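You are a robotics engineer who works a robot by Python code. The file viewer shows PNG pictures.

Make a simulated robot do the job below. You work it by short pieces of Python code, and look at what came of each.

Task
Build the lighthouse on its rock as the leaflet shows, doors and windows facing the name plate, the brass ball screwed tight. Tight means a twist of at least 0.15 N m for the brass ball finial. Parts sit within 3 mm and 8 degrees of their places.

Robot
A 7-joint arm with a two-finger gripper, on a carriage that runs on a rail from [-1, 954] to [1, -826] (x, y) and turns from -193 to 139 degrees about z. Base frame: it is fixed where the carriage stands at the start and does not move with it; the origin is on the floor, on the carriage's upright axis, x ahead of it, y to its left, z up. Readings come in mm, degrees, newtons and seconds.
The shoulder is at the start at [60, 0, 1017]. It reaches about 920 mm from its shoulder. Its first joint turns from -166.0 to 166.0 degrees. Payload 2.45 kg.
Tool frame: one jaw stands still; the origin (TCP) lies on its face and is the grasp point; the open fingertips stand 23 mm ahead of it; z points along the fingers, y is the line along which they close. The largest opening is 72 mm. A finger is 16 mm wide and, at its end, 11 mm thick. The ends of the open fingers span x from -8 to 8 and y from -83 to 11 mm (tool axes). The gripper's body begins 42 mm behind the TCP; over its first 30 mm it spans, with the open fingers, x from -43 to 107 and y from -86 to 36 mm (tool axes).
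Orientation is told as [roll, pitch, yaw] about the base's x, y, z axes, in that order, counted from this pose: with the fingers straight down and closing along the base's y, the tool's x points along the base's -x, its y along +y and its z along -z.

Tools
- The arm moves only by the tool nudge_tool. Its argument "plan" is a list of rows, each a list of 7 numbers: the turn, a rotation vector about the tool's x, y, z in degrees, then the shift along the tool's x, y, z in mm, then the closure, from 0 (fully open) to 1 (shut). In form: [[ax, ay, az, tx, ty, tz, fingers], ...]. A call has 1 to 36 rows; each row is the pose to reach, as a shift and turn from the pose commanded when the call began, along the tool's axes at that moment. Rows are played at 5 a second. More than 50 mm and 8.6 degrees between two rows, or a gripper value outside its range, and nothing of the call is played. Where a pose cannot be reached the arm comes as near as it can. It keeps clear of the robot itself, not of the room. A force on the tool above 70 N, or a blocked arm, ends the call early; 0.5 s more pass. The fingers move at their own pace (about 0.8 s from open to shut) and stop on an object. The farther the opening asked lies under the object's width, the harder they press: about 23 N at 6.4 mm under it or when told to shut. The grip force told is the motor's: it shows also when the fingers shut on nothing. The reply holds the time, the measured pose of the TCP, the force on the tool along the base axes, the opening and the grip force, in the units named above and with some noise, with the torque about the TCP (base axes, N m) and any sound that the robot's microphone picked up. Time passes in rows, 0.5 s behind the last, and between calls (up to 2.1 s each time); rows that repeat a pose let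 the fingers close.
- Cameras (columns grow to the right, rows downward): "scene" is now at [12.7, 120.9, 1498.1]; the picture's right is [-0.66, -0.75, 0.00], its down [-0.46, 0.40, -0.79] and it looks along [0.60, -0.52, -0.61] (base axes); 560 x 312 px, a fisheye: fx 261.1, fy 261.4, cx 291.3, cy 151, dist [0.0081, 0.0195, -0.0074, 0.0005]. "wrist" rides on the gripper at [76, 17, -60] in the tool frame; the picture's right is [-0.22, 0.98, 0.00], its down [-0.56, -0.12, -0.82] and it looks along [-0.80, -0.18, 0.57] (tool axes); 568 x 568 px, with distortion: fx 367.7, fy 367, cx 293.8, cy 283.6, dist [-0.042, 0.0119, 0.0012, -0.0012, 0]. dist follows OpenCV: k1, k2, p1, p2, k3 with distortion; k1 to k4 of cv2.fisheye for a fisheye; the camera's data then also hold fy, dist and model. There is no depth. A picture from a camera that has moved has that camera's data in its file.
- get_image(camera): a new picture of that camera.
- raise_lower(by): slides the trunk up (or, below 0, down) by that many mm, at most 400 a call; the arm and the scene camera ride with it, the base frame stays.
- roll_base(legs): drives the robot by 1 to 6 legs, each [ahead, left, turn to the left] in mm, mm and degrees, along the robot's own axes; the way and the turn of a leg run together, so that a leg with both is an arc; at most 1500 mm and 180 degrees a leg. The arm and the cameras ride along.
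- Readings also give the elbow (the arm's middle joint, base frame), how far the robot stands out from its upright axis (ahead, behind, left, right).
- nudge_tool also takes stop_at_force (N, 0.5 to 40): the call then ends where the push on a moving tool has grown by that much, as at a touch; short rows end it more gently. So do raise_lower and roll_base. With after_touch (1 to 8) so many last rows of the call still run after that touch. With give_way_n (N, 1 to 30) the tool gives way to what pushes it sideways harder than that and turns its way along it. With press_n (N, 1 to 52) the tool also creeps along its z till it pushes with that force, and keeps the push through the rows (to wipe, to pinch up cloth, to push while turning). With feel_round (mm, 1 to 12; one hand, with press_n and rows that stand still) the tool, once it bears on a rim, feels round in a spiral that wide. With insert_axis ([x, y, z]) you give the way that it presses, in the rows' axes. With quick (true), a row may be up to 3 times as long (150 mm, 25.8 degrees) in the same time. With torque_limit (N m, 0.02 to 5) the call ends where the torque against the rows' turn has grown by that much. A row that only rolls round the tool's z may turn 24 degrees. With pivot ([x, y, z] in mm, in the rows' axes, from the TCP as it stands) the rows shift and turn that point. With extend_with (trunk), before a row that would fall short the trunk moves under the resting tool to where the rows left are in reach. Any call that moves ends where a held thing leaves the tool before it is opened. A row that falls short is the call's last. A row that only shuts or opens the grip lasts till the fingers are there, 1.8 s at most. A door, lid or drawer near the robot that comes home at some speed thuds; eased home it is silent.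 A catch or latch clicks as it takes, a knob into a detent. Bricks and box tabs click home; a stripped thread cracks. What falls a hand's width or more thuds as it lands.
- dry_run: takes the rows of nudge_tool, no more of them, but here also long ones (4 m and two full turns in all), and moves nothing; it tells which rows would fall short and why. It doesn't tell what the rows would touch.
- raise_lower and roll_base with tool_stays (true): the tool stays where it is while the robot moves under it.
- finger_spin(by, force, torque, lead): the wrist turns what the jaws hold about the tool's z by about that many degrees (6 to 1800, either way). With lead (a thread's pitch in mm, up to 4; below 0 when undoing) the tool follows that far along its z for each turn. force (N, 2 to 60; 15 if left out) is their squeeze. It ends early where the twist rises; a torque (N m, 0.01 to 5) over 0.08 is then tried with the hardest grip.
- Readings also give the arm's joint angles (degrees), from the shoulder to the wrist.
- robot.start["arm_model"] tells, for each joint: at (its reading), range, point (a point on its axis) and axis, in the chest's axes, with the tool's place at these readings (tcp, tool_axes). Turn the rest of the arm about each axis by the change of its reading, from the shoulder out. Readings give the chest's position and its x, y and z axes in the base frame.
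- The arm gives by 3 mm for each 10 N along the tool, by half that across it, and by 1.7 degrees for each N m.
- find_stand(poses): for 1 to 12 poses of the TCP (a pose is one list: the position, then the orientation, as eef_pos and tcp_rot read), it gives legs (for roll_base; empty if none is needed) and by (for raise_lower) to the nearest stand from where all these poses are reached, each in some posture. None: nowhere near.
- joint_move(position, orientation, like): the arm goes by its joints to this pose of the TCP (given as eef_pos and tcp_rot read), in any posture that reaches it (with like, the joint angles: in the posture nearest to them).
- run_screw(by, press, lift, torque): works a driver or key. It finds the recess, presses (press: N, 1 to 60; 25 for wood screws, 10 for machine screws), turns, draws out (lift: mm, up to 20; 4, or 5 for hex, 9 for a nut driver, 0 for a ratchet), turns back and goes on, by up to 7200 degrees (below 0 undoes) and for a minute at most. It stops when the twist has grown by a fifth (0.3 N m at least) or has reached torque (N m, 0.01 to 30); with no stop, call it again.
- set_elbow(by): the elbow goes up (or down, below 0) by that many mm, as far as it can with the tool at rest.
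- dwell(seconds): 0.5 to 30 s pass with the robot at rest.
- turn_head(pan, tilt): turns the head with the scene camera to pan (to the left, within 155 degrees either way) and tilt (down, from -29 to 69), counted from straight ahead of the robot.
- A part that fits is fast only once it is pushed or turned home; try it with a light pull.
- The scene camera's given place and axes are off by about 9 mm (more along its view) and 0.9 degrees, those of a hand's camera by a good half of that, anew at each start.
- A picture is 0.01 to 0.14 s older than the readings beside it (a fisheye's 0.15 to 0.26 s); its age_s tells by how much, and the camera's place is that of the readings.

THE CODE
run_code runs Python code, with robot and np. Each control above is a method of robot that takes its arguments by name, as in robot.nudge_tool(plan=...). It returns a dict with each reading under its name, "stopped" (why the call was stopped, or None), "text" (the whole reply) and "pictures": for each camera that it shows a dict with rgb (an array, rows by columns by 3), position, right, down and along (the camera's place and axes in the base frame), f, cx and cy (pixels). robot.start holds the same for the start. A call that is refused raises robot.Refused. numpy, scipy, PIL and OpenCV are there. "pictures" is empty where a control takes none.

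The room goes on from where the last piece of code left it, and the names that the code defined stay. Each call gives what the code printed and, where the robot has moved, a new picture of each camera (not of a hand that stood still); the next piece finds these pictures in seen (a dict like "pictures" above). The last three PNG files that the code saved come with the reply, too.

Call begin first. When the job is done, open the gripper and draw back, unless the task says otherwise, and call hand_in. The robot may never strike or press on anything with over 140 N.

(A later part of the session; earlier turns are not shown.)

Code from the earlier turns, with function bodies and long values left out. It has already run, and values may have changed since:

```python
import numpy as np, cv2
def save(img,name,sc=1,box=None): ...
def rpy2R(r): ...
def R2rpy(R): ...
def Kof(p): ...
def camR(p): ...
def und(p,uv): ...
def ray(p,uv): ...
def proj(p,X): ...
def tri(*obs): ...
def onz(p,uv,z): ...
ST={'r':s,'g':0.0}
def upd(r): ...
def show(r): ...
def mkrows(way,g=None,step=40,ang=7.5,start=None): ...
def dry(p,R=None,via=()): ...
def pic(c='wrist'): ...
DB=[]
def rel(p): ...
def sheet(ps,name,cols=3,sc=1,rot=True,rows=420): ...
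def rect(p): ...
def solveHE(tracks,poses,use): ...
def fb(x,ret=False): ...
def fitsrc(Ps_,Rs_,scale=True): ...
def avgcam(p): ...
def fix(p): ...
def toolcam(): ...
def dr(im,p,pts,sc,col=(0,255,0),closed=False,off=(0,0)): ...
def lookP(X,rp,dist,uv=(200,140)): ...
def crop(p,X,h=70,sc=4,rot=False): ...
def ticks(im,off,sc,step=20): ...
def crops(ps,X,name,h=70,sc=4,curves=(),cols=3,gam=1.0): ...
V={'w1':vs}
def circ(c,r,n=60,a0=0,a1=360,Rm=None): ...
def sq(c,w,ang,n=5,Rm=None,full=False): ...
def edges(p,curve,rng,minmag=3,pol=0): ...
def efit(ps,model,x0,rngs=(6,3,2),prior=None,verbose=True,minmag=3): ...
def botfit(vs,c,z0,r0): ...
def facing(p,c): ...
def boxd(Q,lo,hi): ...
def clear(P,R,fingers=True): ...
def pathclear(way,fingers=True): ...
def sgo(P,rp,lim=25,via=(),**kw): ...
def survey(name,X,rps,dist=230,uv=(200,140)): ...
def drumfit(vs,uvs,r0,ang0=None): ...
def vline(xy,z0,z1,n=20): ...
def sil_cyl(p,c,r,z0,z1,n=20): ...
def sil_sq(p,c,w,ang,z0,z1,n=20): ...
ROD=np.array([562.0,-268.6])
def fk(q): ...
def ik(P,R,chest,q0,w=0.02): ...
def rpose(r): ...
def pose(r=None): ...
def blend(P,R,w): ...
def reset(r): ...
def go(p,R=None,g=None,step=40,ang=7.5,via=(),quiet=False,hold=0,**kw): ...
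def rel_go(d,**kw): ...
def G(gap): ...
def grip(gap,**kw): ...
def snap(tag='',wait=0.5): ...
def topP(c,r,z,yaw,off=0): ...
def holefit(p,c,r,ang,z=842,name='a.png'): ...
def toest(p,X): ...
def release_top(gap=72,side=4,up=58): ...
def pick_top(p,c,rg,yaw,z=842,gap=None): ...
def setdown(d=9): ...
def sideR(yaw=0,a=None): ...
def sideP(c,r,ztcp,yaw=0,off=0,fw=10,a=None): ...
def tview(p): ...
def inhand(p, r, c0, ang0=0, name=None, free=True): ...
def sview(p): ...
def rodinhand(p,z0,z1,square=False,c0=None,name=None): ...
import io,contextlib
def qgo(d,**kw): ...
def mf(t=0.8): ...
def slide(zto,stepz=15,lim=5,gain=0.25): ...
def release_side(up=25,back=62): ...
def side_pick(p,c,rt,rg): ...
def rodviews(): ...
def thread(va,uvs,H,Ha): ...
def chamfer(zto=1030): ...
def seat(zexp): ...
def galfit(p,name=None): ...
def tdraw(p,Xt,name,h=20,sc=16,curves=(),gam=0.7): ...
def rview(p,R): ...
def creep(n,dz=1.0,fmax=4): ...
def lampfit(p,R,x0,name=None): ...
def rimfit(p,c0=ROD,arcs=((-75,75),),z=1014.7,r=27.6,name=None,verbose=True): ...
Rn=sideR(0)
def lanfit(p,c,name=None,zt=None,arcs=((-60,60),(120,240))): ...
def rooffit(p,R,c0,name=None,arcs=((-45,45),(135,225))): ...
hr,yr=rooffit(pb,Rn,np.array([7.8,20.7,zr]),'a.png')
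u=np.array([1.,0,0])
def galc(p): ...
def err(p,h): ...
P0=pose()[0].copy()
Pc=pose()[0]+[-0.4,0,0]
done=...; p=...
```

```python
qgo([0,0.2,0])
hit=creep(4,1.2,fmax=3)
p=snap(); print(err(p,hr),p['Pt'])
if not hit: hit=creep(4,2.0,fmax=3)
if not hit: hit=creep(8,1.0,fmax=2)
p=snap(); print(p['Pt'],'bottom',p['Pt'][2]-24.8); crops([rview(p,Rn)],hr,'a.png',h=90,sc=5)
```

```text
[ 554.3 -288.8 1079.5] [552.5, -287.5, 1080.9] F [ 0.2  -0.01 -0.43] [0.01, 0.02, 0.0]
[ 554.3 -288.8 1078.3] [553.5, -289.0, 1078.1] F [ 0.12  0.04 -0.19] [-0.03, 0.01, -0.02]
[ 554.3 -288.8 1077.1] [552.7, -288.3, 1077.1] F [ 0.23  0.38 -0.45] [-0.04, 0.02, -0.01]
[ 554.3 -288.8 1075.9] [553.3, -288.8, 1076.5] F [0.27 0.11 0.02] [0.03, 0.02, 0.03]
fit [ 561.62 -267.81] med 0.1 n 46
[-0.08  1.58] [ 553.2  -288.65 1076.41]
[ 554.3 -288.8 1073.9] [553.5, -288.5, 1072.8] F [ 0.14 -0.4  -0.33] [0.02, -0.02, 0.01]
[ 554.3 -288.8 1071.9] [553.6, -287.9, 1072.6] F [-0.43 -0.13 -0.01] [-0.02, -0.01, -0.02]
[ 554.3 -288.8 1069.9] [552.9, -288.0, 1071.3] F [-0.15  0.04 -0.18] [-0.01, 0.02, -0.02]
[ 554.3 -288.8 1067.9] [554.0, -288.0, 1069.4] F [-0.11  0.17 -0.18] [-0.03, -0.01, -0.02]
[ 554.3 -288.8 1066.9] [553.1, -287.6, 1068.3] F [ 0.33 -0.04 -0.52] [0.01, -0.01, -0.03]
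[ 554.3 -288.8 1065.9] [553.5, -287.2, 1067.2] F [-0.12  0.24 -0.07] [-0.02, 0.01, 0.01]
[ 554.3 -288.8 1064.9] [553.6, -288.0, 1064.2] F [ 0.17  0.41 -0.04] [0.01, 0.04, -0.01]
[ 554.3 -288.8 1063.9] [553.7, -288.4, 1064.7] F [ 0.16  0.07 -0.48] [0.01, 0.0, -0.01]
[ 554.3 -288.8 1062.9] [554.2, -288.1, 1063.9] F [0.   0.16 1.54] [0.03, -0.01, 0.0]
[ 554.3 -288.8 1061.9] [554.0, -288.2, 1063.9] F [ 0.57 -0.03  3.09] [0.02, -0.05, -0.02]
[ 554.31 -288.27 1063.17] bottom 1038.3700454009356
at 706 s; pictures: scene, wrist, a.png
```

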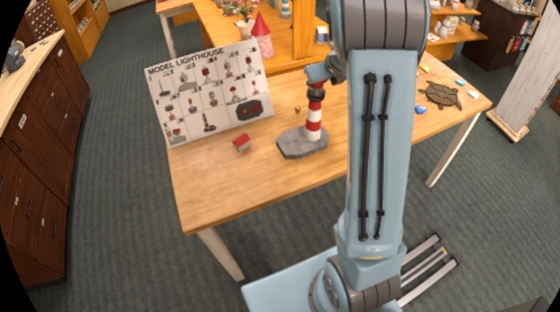

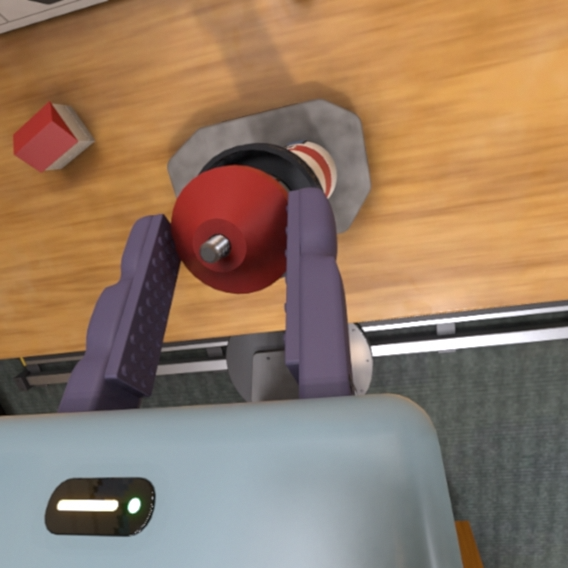

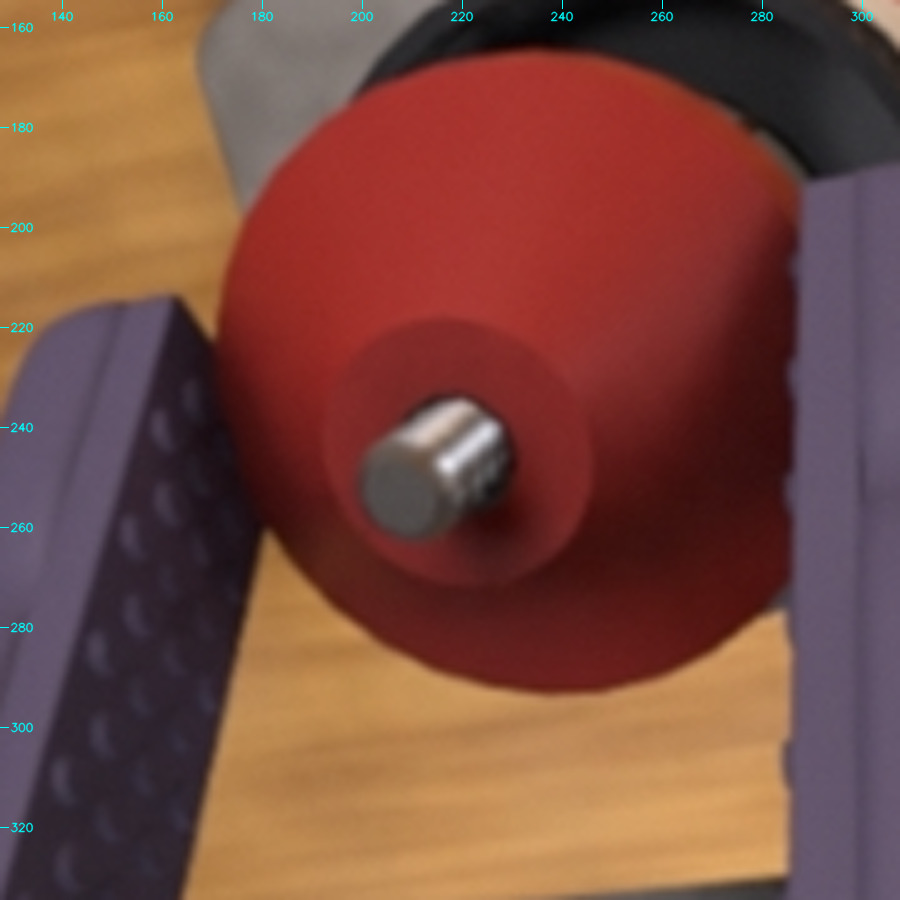

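```python
qgo([0,0,1.3]); grip(52,quiet=True); P,R=pose(); P1=P+R[:,1]*4
go(P1-50*u+[0,0,50],R,via=[(P1,R),(P1-8*u+[0,0,20],R)],step=12)
p=snap(); crops([p],[562,-268.6,1050],'b.png',h=90,sc=4,curves=[circ([562.2,-268.5,1060.8],8)],gam=0.7)
TOW=np.array([[562,-268.5,z,r_] for z,r_ in [(1070,3),(1060,8),(1045,21),(1014,28),(994,28),(950,21),(900,24)]])
def segd(a,b,X):
    t=np.clip((X-a)@(b-a)/((b-a)@(b-a)),0,1); return np.linalg.norm(a+t[:,None]*(b-a)-X,axis=1)
def armclear(q,chest):
    P,R,pts=fk(q); pts=pts+chest
    return min((segd(pts[3],pts[5],TOW[:,:3])-TOW[:,3]).min(),(segd(pts[5],P+chest-70*R[:,2],TOW[:,:3])-TOW[:,3]).min())
for yb,zc in ((-300,1100),(-500,1100),(-550,1017),(-100,1100)):
  for rp in ([0,0,90],[0,45,270],[0,30,270],[0,-25,90]):
    q,e=ik(np.array([715,-295,830.]),rpy2R(rp),np.array([0,yb,zc]),np.array([0,45,0,80,0,50,-100.]))
    print(yb,zc,rp,np.round(q),round(e,1),'axis clearance',round(armclear(q,np.array([0,yb,zc]))))
```

```text
!! ['mean force: [0.21, 0.1, -0.04]']
t 709.7 pos [502.0, -292.4, 1112.1] rot [0.0, 35.0, 179.9] F [0.1, -1.2, -0.2] M [0.04, -0.02, -0.04] gap 51.8 gf 0.1 stop None
-300 1100 [0, 0, 90] [  -2.   69.   -4.   64.   -9.   54. -107.] 0.0 axis clearance 47
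-300 1100 [0, 45, 270] [  5.  78. -12.  56.  36.  86.  22.] 0.0 axis clearance 91
-300 1100 [0, 30, 270] [ -2.  75. -21.  61.  36.  77.  29.] 0.0 axis clearance 64
-300 1100 [0, -25, 90] [  12.   72.   13.   62.    1.   60. -125.] 0.0 axis clearance 95
-500 1100 [0, 0, 90] [-20.  75.  -6.  51. -10.  64. -93.] 0.0 axis clearance 55
-500 1100 [0, 45, 270] [-10.  76.  -8.  59.  46.  70.  36.] 0.0 axis clearance 139
-500 1100 [0, 30, 270] [-18.  75. -18.  59.  42.  67.  47.] 0.0 axis clearance 104
-500 1100 [0, -25, 90] [  -6.   74.   12.   58.    4.   53. -108.] 0.0 axis clearance 124
-550 1017 [0, 0, 90] [-24.  70.  -7.  46. -14.  76. -93.] 0.0 axis clearance 55
-550 1017 [0, 45, 270] [-16.  69. -10.  61.  46.  72.  43.] 0.0 axis clearance 144
-550 1017 [0, 30, 270] [-23.  68. -21.  58.  38.  72.  54.] 0.0 axis clearance 108
-550 1017 [0, -25, 90] [ -11.   67.   10.   57.    3.   60. -103.] 0.0 axis clearance 124
-100 1100 [0, 0, 90] [  15.   74.   -4.   53.  -12.   62. -126.] 0.0 axis clearance 31
-100 1100 [0, 45, 270] [ 26.  95.  -7.  12.   9. 115.  20.] 7.0 axis clearance 44
-100 1100 [0, 30, 270] [ 19.  85. -17.  32.  15.  97.  23.] 0.1 axis clearance 15
-100 1100 [0, -25, 90] [  24.   82.    7.   37.   -8.   85. -145.] 0.0 axis clearance 26
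at 710 s; pictures: scene, wrist, b.png
```

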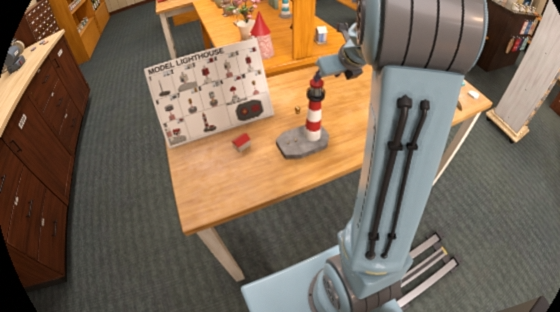

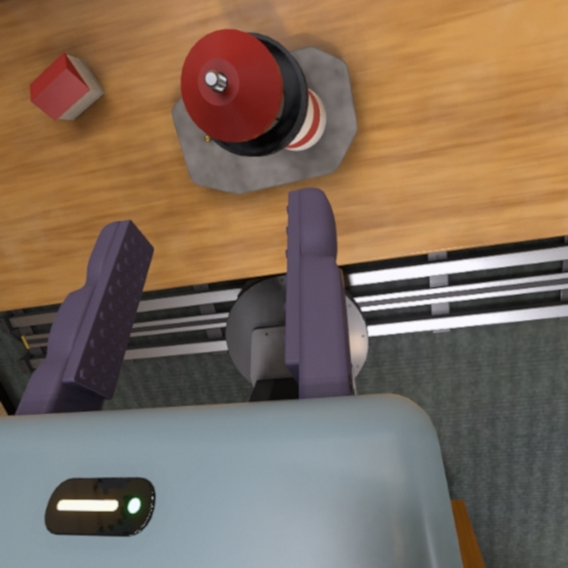

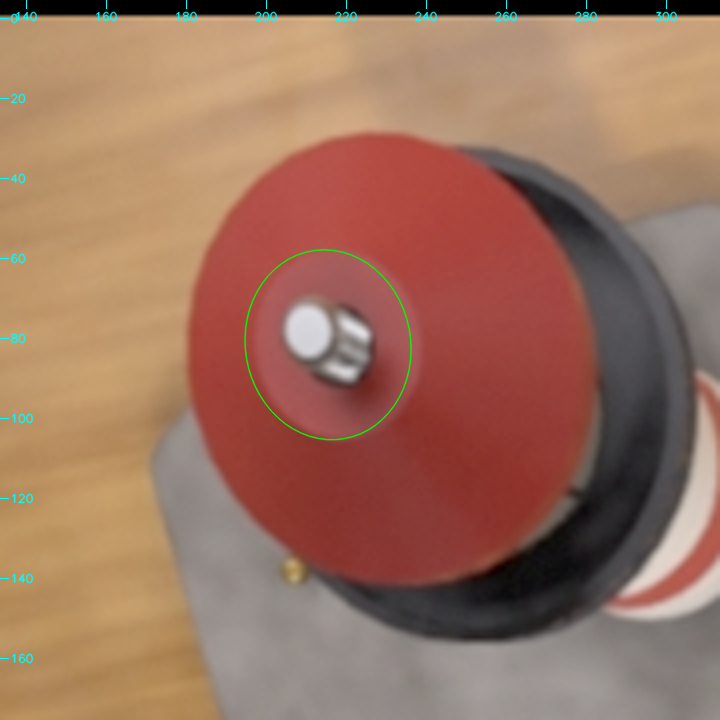

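```python
go([490,-292,1125],Rn,g=G(48))
r=reset(robot.roll_base(legs=[[0,-470,0]])); show(r); print(r['chest position'])
r=reset(robot.joint_move(position=[560,-640,1100],orientation=[0,0,-90],like=[5,20,-5,100,0,60,60])); show(r); print(r['joint angles'])
A=45; YB=90; Rb=sideR(YB)
BALL=np.array([717.2,-287.4,818.])
Pl=sideP(BALL,11,880,YB,9,fw=15); print(Pl)
go([700,-450,950],Rb,step=30,ang=5); print(ST['r']['joint angles'],armclear(ST['r']['joint angles'],np.array(ST['r']['chest position'])))
go(Pl+[0,-50,10],Rb,step=25); print(ST['r']['joint angles'],armclear(ST['r']['joint angles'],np.array(ST['r']['chest position'])))
p1=snap('ball')
```

```text
t 711.0 pos [489.0, -291.7, 1125.4] rot [0.1, 35.0, 179.9] F [0.0, -0.3, -0.5] M [-0.02, -0.01, 0.04] gap 47.8 gf 0.0 stop None
t 714.0 pos [491.9, -748.5, 1126.1] rot [-0.1, 34.9, -179.5] F [-0.5, -0.4, -0.1] M [0.01, -0.03, -0.02] gap 47.8 gf 0.1 stop None
[1.4, -552.1, 1016.3]
t 718.2 pos [560.1, -639.3, 1099.6] rot [-0.1, -0.1, -90.1] F [-0.4, -0.5, -0.2] M [-0.02, -0.02, 0.0] gap 47.8 gf 0.1 stop None
[3.2, 23.2, -10.0, 90.4, -18.2, 78.8, 54.1]
[ 737.2  -298.01  880.  ]
t 720.7 pos [698.6, -448.0, 950.9] rot [-0.1, 45.0, -90.2] F [0.0, -0.5, 0.3] M [0.0, 0.0, -0.02] gap 47.8 gf 0.0 stop None
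[7.8, 53.7, 9.7, 70.6, 20.7, 76.4, 45.6] 243.8262772390541
t 722.1 pos [738.4, -348.1, 890.1] rot [-0.1, 45.0, -90.2] F [-0.4, 0.2, -0.4] M [0.01, -0.02, 0.0] gap 47.8 gf 0.1 stop None
[-2.2, 65.0, 8.7, 56.6, 23.3, 72.0, 53.6] 199.80612741796634
at 723 s; pictures: scene, wrist
```

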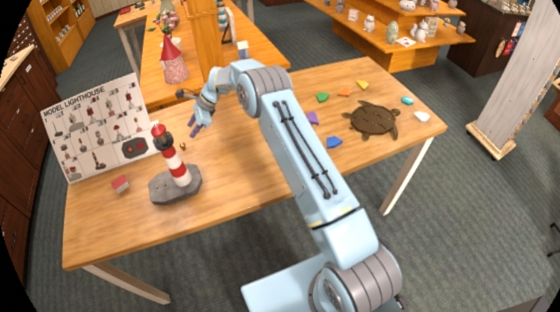

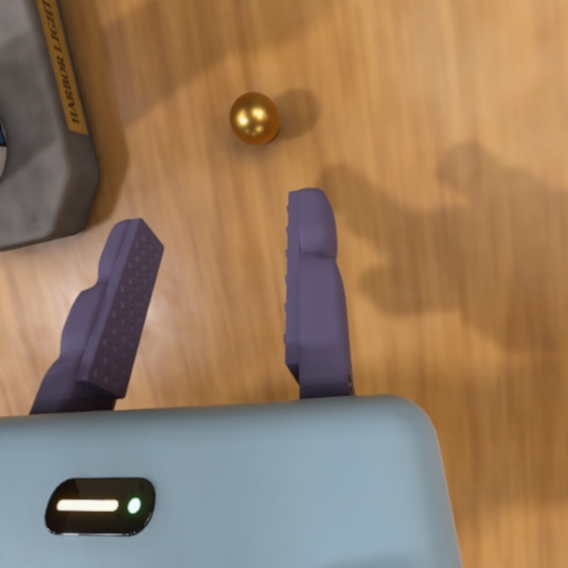

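```python
go(Pl-[0,0,15],Rb,step=20); print(ST['r']['joint angles'],armclear(ST['r']['joint angles'],np.array(ST['r']['chest position'])),clear(*pose()))
p=snap('ball')
def sph(p,c,r,a0=0,a1=360,n=48):
    c=np.array(c[:3]); v=c-p['position']; D=np.linalg.norm(v); v=v/D
    e1=camR(p)[:,0]-v*(camR(p)[:,0]@v); e1/=np.linalg.norm(e1); e2=np.cross(v,e1)
    a=np.radians(np.linspace(a0,a1,n)); return c-v*r*r/D+(r*np.sqrt(1-r*r/D/D))*(np.cos(a)[:,None]*e1+np.sin(a)[:,None]*e2)
vb=[p1,p,V['w2'][0],V['w2'][1],DB[14]]
xb_=efit(vb,lambda x,p:[sph(p,x,x[3])],[717.2,-287.4,818,11],rngs=(4,2,2))
crops(vb,xb_[:3]-[0,0,4],'a.png',h=40,sc=4,cols=5,curves=[circ([xb_[0],xb_[1],800],6.5),circ(xb_[:3],xb_[3])])
xc=efit([p],lambda x,p:[sph(p,[x[0],x[1],xb_[2]],xb_[3])],xb_[:2],rngs=(4,2))
```

```text
t 723.5 pos [738.2, -298.6, 864.6] rot [-0.1, 45.0, -90.2] F [0.9, 0.1, -0.2] M [-0.04, -0.03, -0.02] gap 47.8 gf 0.1 stop None
[-6.7, 68.7, 8.5, 52.9, 25.1, 68.7, 57.1] 172.4304912594496 {'rod': np.float64(85.61834241874035), 'leaf': np.float64(70.10400212924115)}
fit [ 718.15 -287.19  816.38   11.25] med 0.56 n 193
fit [ 717.03 -288.5 ] med 0.11 n 45
at 724 s; pictures: scene, wrist, a.png
```

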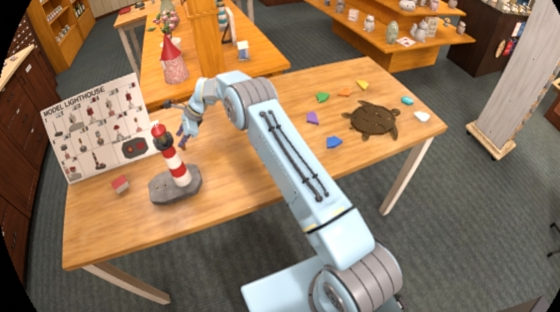

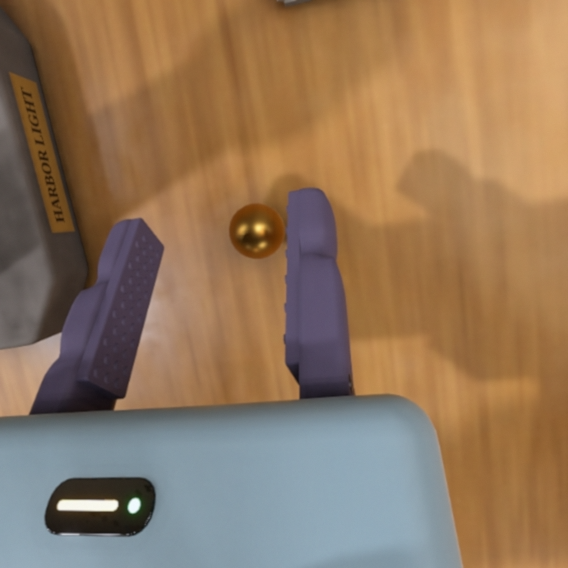

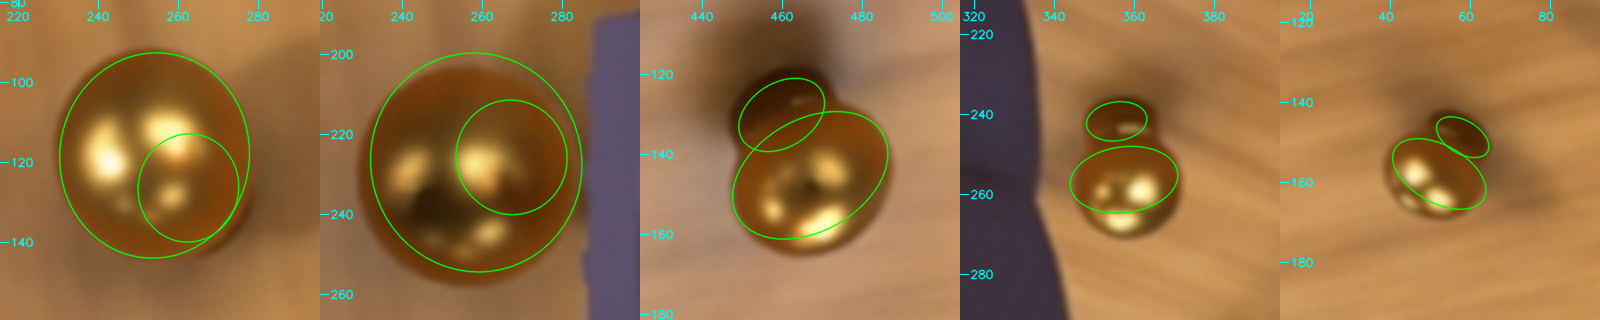

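```python
RB=11.15
ce=toest(p,onz(p,proj(p,[xc[0],xc[1],xb_[2]])[0],817.5))
r=go(sideP(ce,RB,828.3,YB,6,fw=15),Rb,step=4,stop_at_force=5); assert not r['stopped']
def ballfit(p,R,c0,name=None,arcs=((0,360),),freez=False):
    d=rview(p,R)
    if freez: x=efit([d],lambda x,p:[sph(p,x,RB,a,b) for a,b in arcs],c0,rngs=(8,4,2))
    else: x=np.r_[efit([d],lambda x,p:[sph(p,[x[0],x[1],c0[2]],RB,a,b) for a,b in arcs],c0[:2],rngs=(8,4,2)),c0[2]]
    if name: crops([d],x,name,h=60,sc=7,curves=[sph(d,x,RB)])
    return x
pa=snap(); zb=817.5-(pa['Pt'][2]+pose()[0][2])/2
c0=ballfit(pa,Rb,np.r_[(ce-pose()[0])[:2],zb]); want=Rb@np.array([0,-RB-0.4,15])
for i in range(3):
    d_=(c0-want)*[1,1,0]
    if np.linalg.norm(d_)<0.6: break
    qgo(d_*0.9); pa=snap(); c0=ballfit(pa,Rb,np.r_[(c0-0.9*d_)[:2],zb],'b.png',arcs=((50,310),)); print(Rb.T@c0)
print(ST['r']['joint angles'],armclear(ST['r']['joint angles'],np.array(ST['r']['chest position'])))
```

```text
t 726.4 pos [732.0, -297.3, 830.0] rot [0.0, 45.1, -89.7] F [-0.4, -0.1, -0.2] M [0.0, -0.01, 0.03] gap 47.8 gf 0.0 stop None
fit [-14.64  10.8 ] med 0.54 n 46
fit [-13.06  10.91] med 0.33 n 48
[ -0.74 -13.06  16.17]
fit [-11.68  10.15] med 0.32 n 48
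[ -1.28 -11.68  15.64]
[-6.1, 70.6, 9.7, 55.7, 27.1, 64.8, 54.5] 165.11641197172435
at 729 s; pictures: scene, wrist, b.png
```

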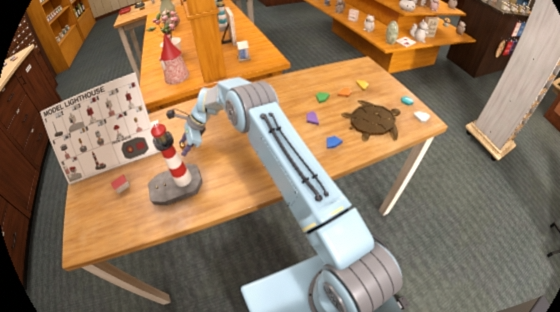

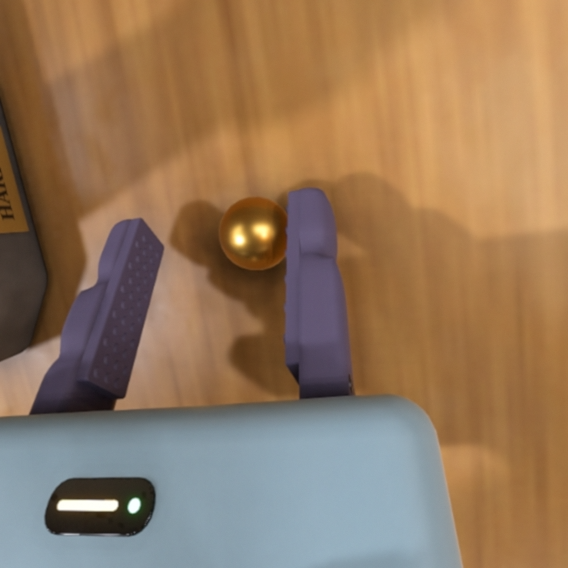

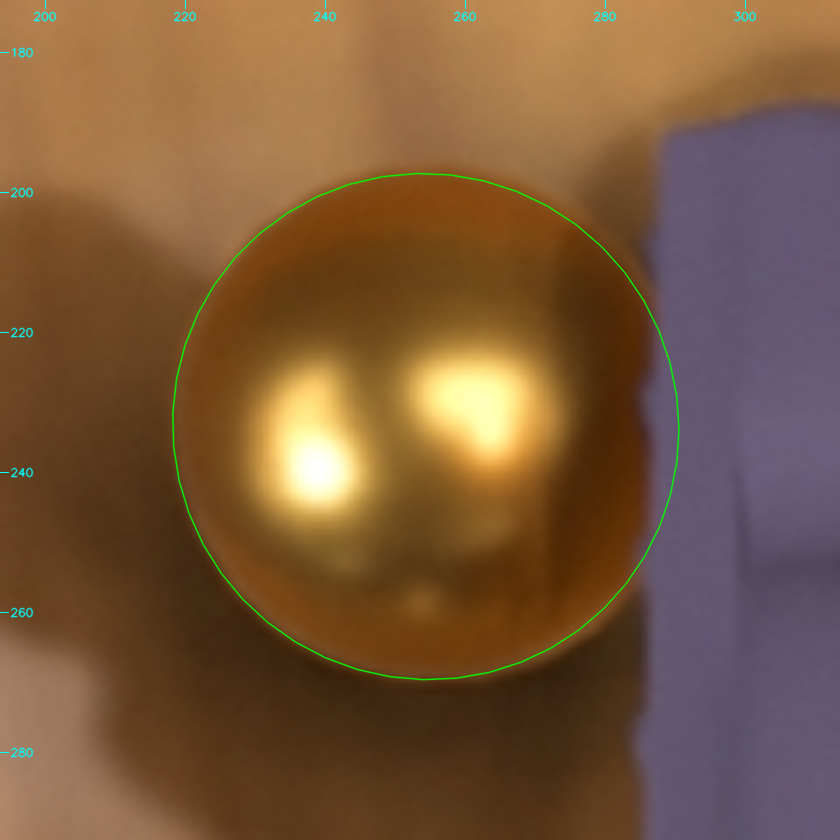

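```python
grip(27,quiet=True); grip(23.8,quiet=True); grip(15.5)
zpick=pose()[0][2]
rel_go([0,0,25],step=6)
pb=snap(); c1=ballfit(pb,Rb,c0+[1,0,0],'b.png',arcs=((50,130),(230,310))); print(Rb.T@c1)
P2=np.r_[np.array([580,-520])-c1[:2],zpick+6]
go(P2,Rb,via=[(pose()[0]+[0,-150,30],None),(P2+[0,0,40],None)],step=20)
hit=creep(10,0.9,fmax=1.0)
```

```text
!! ['mean force: [0.16, -0.28, -0.1]']
  !! ['mean force: [0.04, -0.08, 0.21]']
t 731.7 pos [728.7, -297.5, 829.9] rot [0.0, 45.1, -89.6] F [-1.6, -0.1, 0.2] M [0.01, 0.01, -0.01] gap 21.7 gf 21.9 stop None
  !! ['mean force: [-0.07, -0.13, -0.06]']
t 733.1 pos [727.6, -297.3, 854.7] rot [0.0, 45.1, -89.6] F [-0.4, -0.9, -0.8] M [0.01, 0.0, 0.03] gap 21.7 gf 22.1 stop None
fit [-10.68  10.27] med 0.22 n 96
[ -1.2  -10.68  15.72]
t 737.9 pos [592.3, -531.2, 835.7] rot [0.2, 45.1, -89.6] F [-0.5, -0.2, -1.0] M [-0.02, -0.01, 0.0] gap 21.7 gf 22.6 stop None
[ 591.2 -530.5  834.2] [591.5, -531.7, 833.9] F [-0.27 -0.17 -0.5 ] [-0.03, 0.0, 0.01]
[ 591.2 -530.5  833.3] [591.4, -531.7, 834.3] F [ 0.23 -0.1  -0.7 ] [0.01, -0.02, -0.01]
[ 591.2 -530.5  832.4] [591.1, -531.2, 833.4] F [-0.05 -0.02 -0.97] [0.04, 0.0, 0.0]
[ 591.2 -530.5  831.5] [591.8, -530.9, 832.1] F [-0.2  -0.04 -0.28] [-0.02, 0.03, 0.0]
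[ 591.2 -530.5  830.6] [590.8, -531.7, 830.5] F [ 0.35 -0.05 -0.71] [0.0, -0.01, 0.04]
[ 591.2 -530.5  829.7] [591.9, -530.7, 830.8] F [-0.01 -0.07 -0.51] [0.01, -0.02, -0.01]
[ 591.2 -530.5  828.8] [591.9, -530.8, 830.6] F [0.38 0.2  2.54] [-0.02, -0.01, 0.0]
at 746 s; pictures: scene, wrist, b.png
```

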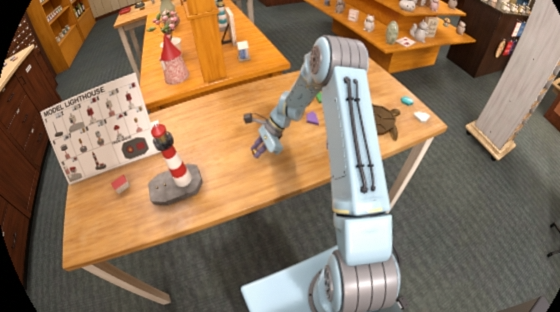

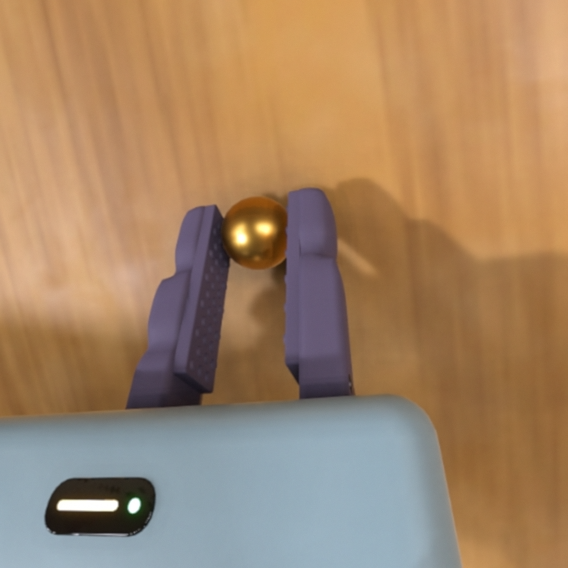

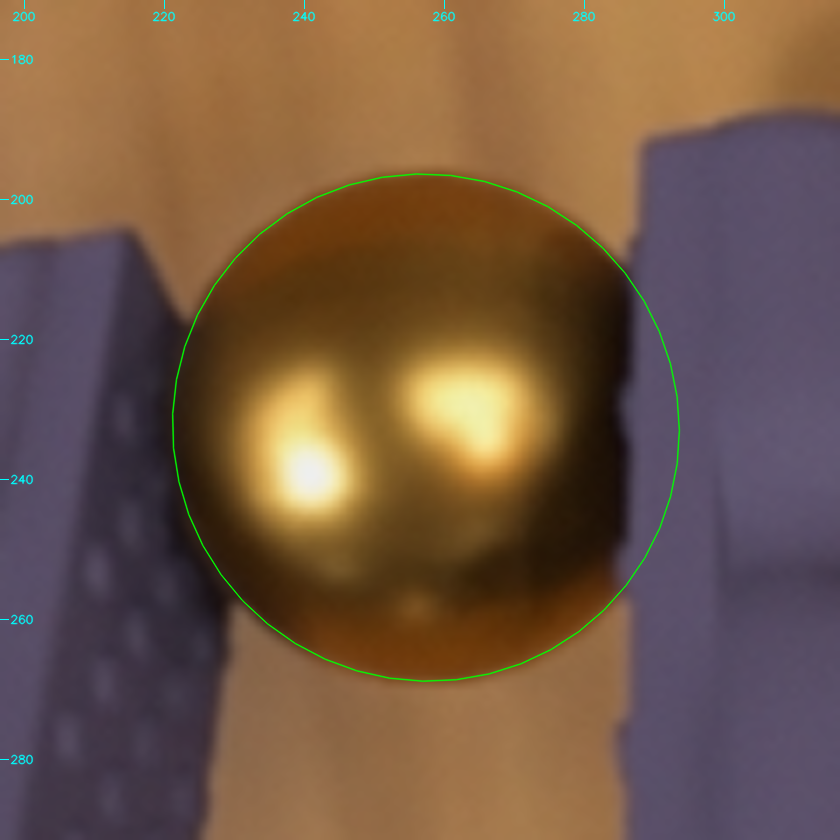

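```python
qgo([0,0,0.7]); grip(40,quiet=True); P,R=pose(); P1=P+R[:,1]*5
go(P1+[0,-10,60],R,via=[(P1,R)],step=12)
B2=np.array([580,-520,817.5])
go(topP(B2,RB,865,-90,8),[0,0,-90],step=15,ang=5); v1=snap('ball2')
go(topP(B2,RB,865,0,8),[0,0,0],step=15,ang=6); v2=snap('ball2')
go(topP(B2,RB,865,90,8),[0,0,90],step=15,ang=6); v3=snap('ball2'); print(v3['q'])
xb_=efit([v1,v2,v3],lambda x,p:[sph(p,x,x[3],-30,210)],[580,-520,817.5,11.1],rngs=(6,3,2))
crops([v1,v2,v3],xb_[:3]-[0,0,4],'a.png',h=55,sc=5,curves=[circ([xb_[0],xb_[1],800],7.3)],gam=0.7)
```

```text
!! ['mean force: [0.57, -0.07, 0.11]']
t 748.7 pos [595.4, -542.4, 890.2] rot [0.1, 45.2, -89.7] F [0.2, 0.4, 0.5] M [0.02, 0.03, 0.0] gap 39.5 gf 0.1 stop None
t 751.2 pos [598.4, -521.5, 864.9] rot [0.4, 0.1, -90.0] F [-0.4, -0.3, 0.1] M [0.03, 0.01, 0.04] gap 39.5 gf 0.2 stop None
t 755.3 pos [580.0, -500.5, 864.7] rot [-0.2, 0.0, 0.3] F [-0.2, 0.3, 0.9] M [0.04, -0.04, -0.01] gap 39.5 gf 0.2 stop None
t 759.1 pos [561.3, -520.0, 864.9] rot [0.1, 0.2, 90.0] F [0.0, 1.5, -1.6] M [0.02, -0.05, -0.02] gap 39.5 gf 0.2 stop None
[17.2, 44.3, 29.1, 106.5, -45.2, 44.4, -68.8]
fit [ 580.09 -520.59  818.21   11.2 ] med 0.12 n 144
at 760 s; pictures: scene, wrist, a.png
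```

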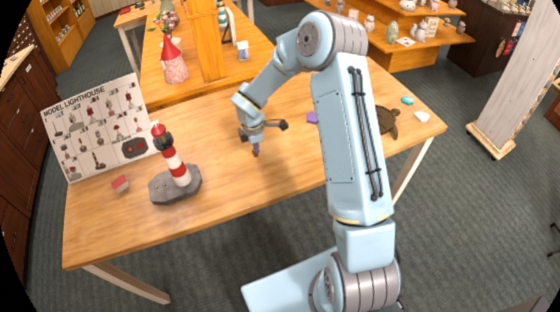

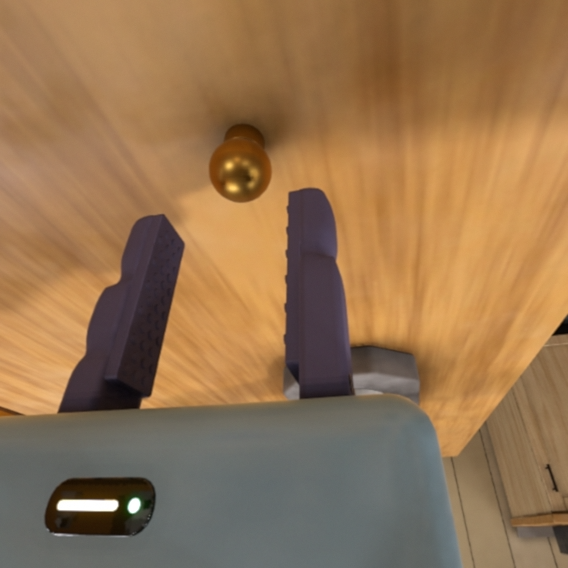

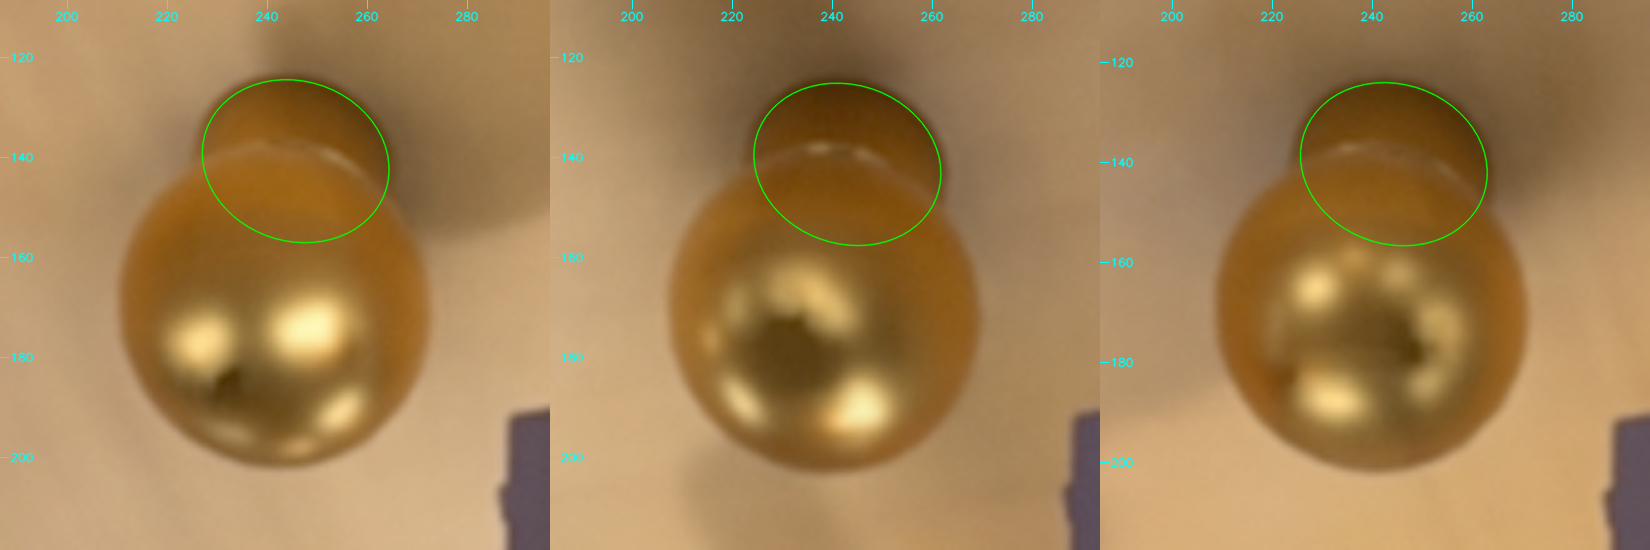

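```python
RB=11.2; Rt_=rpy2R([0,0,90])
c=efit([v3],lambda x,p:[sph(p,[x[0],x[1],818.2],RB,-30,210)],xb_[:2],rngs=(3,2)); ce=toest(v3,np.r_[c,818.2])
r=go(topP(ce,RB,831.2,90,5),Rt_,step=4,stop_at_force=5); assert not r['stopped']
def ballneck(p,R,c0,name=None,arcs=((50,130),(230,310))):
    d=rview(p,R)
    x=efit([d],lambda x,p:[sph(p,[x[0],x[1],c0[2]],RB,a,b) for a,b in arcs],c0[:2],rngs=(7,4,2),verbose=False); x=np.r_[x,c0[2]]
    f=facing(d,x)
    y=efit([d],lambda y,p:[circ([y[0],y[1],x[2]-18.2],7.5,30,f-70,f+70)],x[:2],rngs=(5,3,2),verbose=False); y=np.r_[y,x[2]-18.2]
    print('ball',R.T@x,'neck',R.T@y)
    if name: crops([d],x-[0,0,5],name,h=60,sc=7,curves=[sph(d,x,RB),circ(y,7.5)],gam=0.7)
    return x,y
pa=snap(); zb=818.2-(pa['Pt'][2]+pose()[0][2])/2
c0,n0=ballneck(pa,Rt_,np.r_[(ce-pose()[0])[:2],zb],'b.png'); want=Rt_@np.array([0,-RB+0.1,13])
for i in range(4):
    d_=(c0-want)*[1,1,0]
    if np.linalg.norm(d_)<0.5: break
    qgo(d_*0.8); pa=snap(); c0,n0=ballneck(pa,Rt_,np.r_[(c0-0.8*d_)[:2],zb],'b.png')
grip(27,quiet=True); grip(23.8,quiet=True); grip(14)
pb=snap(); c1,n1=ballneck(pb,Rt_,c0)
rel_go([0,0,25],step=6)
pb=snap(); c1,n1=ballneck(pb,Rt_,c1,'a.png')
```

```text
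fit [ 580.18 -520.56] med 0.1 n 48
t 761.8 pos [562.8, -517.8, 832.1] rot [0.1, 0.1, 89.8] F [0.1, 0.4, -0.5] M [0.0, 0.0, -0.02] gap 39.5 gf 0.0 stop None
ball [  0.77 -16.76  13.6 ] neck [  1.21 -16.56  31.8 ]
ball [ -0.2  -12.46  13.6 ] neck [  0.4  -12.24  31.8 ]
ball [  0.22 -11.77  13.6 ] neck [  0.78 -11.6   31.8 ]
ball [  0.25 -11.77  13.6 ] neck [  0.82 -11.62  31.8 ]
ball [ -0.06 -11.63  13.6 ] neck [  0.51 -11.49  31.8 ]
  !! ['mean force: [0.21, -0.27, -0.11]']
  !! ['mean force: [0.03, -0.03, -0.05]']
t 768.9 pos [569.7, -520.6, 831.1] rot [-0.1, -0.2, 89.8] F [-0.6, -0.2, -0.2] M [0.02, 0.0, 0.01] gap 21.6 gf 18.6 stop None
  !! ['mean force: [0.4, -0.15, 0.15]']
ball [ -0.73 -11.06  13.6 ] neck [ -0.16 -10.9   31.8 ]
t 770.8 pos [570.3, -519.3, 857.0] rot [-0.2, -0.1, 89.8] F [0.3, -0.6, 0.0] M [0.02, 0.01, 0.03] gap 21.6 gf 18.3 stop None
ball [ -0.76 -11.    13.6 ] neck [ -0.17 -10.85  31.8 ]
at 771 s; pictures: scene, wrist, b.png, a.png
```

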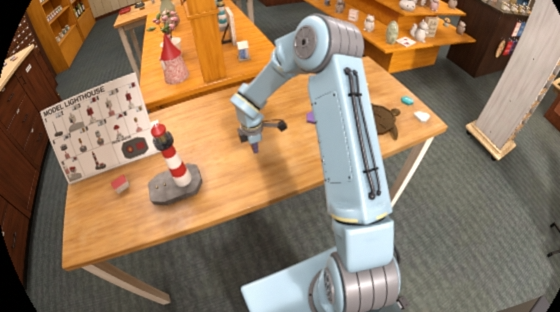

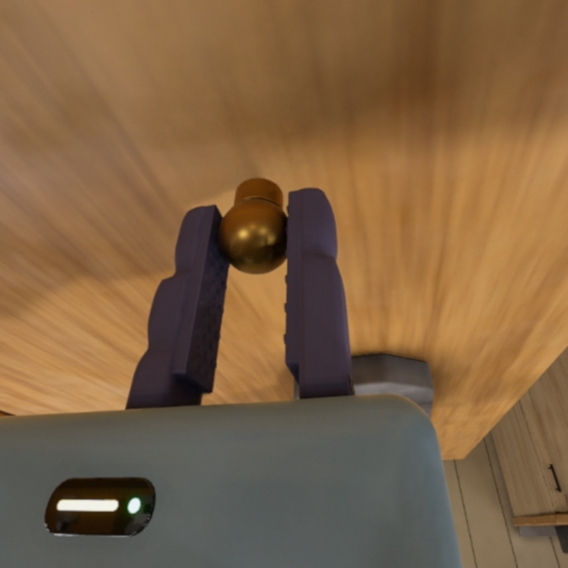

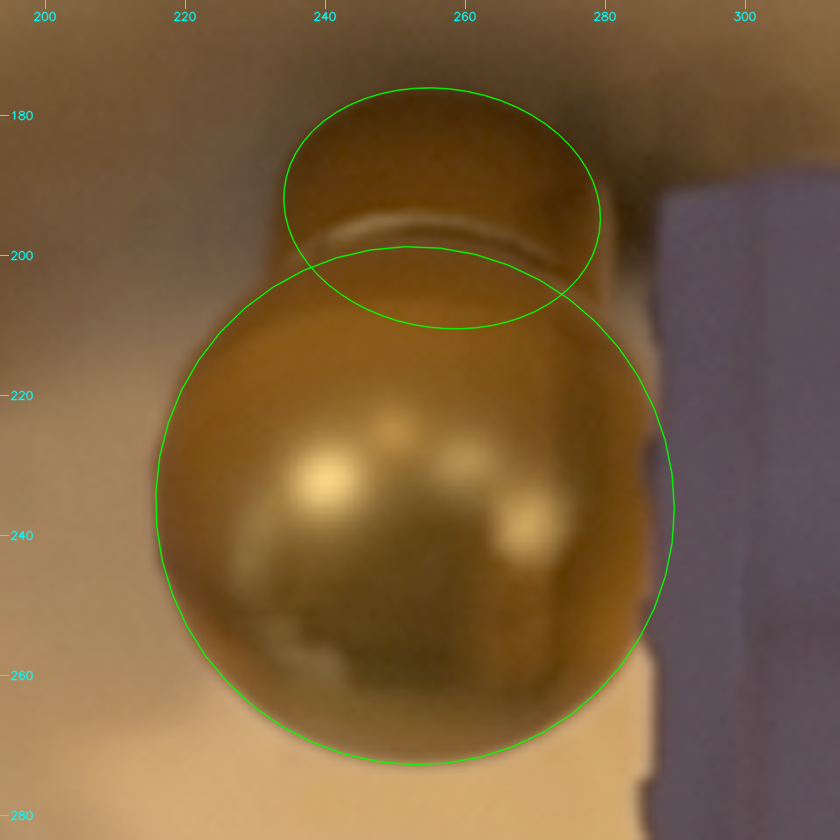

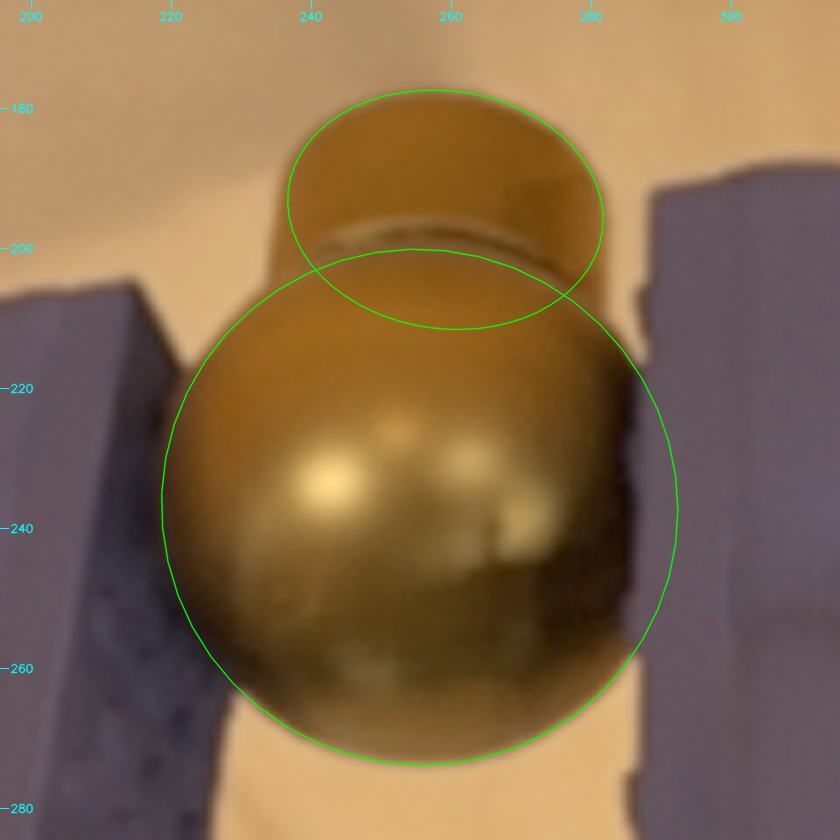

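```python
go([560,-520,1140],Rt_,step=25)
r=reset(robot.roll_base(legs=[[0,250,0]])); show(r); print(r['chest position'],r['joint angles'])
NB=np.array([-0.3,-10.95,31.4])   # neck bottom, tool frame
def hoverP(xy,zneck,R): return np.array([xy[0],xy[1],zneck])-R@NB
def roofworld(p,x0=(562.2,-268.5),name=None,z=1060.8,freez=False):
    f=facing(p,x0)
    def m(x,q):
        zz=x[2] if freez else z
        return [circ([x[0],x[1],zz-14.3],20.8,20,f+50,f+100),circ([x[0],x[1],zz-14.3],20.8,20,f-100,f-50),circ([x[0],x[1],zz-14.3],20.8,20,f-40,f+40),circ([x[0],x[1],zz],8.03,20,f-70,f+70)]
    x=efit([p],m,list(x0)+([z] if freez else []),rngs=(5,3,2))
    return x,m(x,p)
vt=[]
for yaw in (90,0):
    R_=rpy2R([0,0,yaw]); go(hoverP(ROD,1084,R_),R_,step=10,ang=6); vt.append(snap('top')); print(vt[-1]['q'])
ims=[]
for p in vt:
    x,cu=roofworld(p); x3,_=roofworld(p,freez=True); im,off=crop(p,[562,-268.5,1066],75,5)
    for c_ in cu+[circ([x[0],x[1],1069.8],2.2)]: dr(im,p,c_,5,off=off)
    ticks(im,off,5); ims.append(im)
save(np.hstack(ims),'a.png')
```

```text
t 774.1 pos [558.9, -520.4, 1141.2] rot [-0.1, -0.2, 89.8] F [-0.5, 0.2, 0.1] M [0.02, -0.01, 0.0] gap 21.6 gf 18.7 stop None
t 776.2 pos [557.0, -270.1, 1140.4] rot [-0.1, -0.2, 89.8] F [-0.4, -0.1, -0.8] M [-0.01, -0.03, -0.02] gap 21.6 gf 19.0 stop None
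[-0.8, -301.9, 1016.1] [22.8, 23.9, 37.2, 86.7, -40.5, 88.4, -99.3]
t 777.8 pos [553.5, -269.8, 1115.4] rot [-0.1, -0.2, 89.8] F [0.5, 0.0, -0.8] M [-0.02, 0.05, 0.0] gap 21.6 gf 18.3 stop None
[23.2, 24.1, 37.1, 91.2, -38.8, 82.7, -96.4]
t 781.7 pos [561.3, -257.0, 1115.8] rot [-0.1, 0.2, 0.0] F [0.6, -0.4, -0.5] M [0.05, 0.0, -0.01] gap 21.6 gf 18.5 stop None
[8.5, 22.9, 18.3, 88.9, -31.2, 82.6, -12.3]
fit [ 562.6  -267.92] med 0.24 n 66
fit [ 562.45 -268.32 1061.6 ] med 0.11 n 65
fit [ 562.81 -267.85] med 0.17 n 68
fit [ 562.48 -267.72 1061.47] med 0.11 n 66
at 782 s; pictures: scene, wrist, a.png
```

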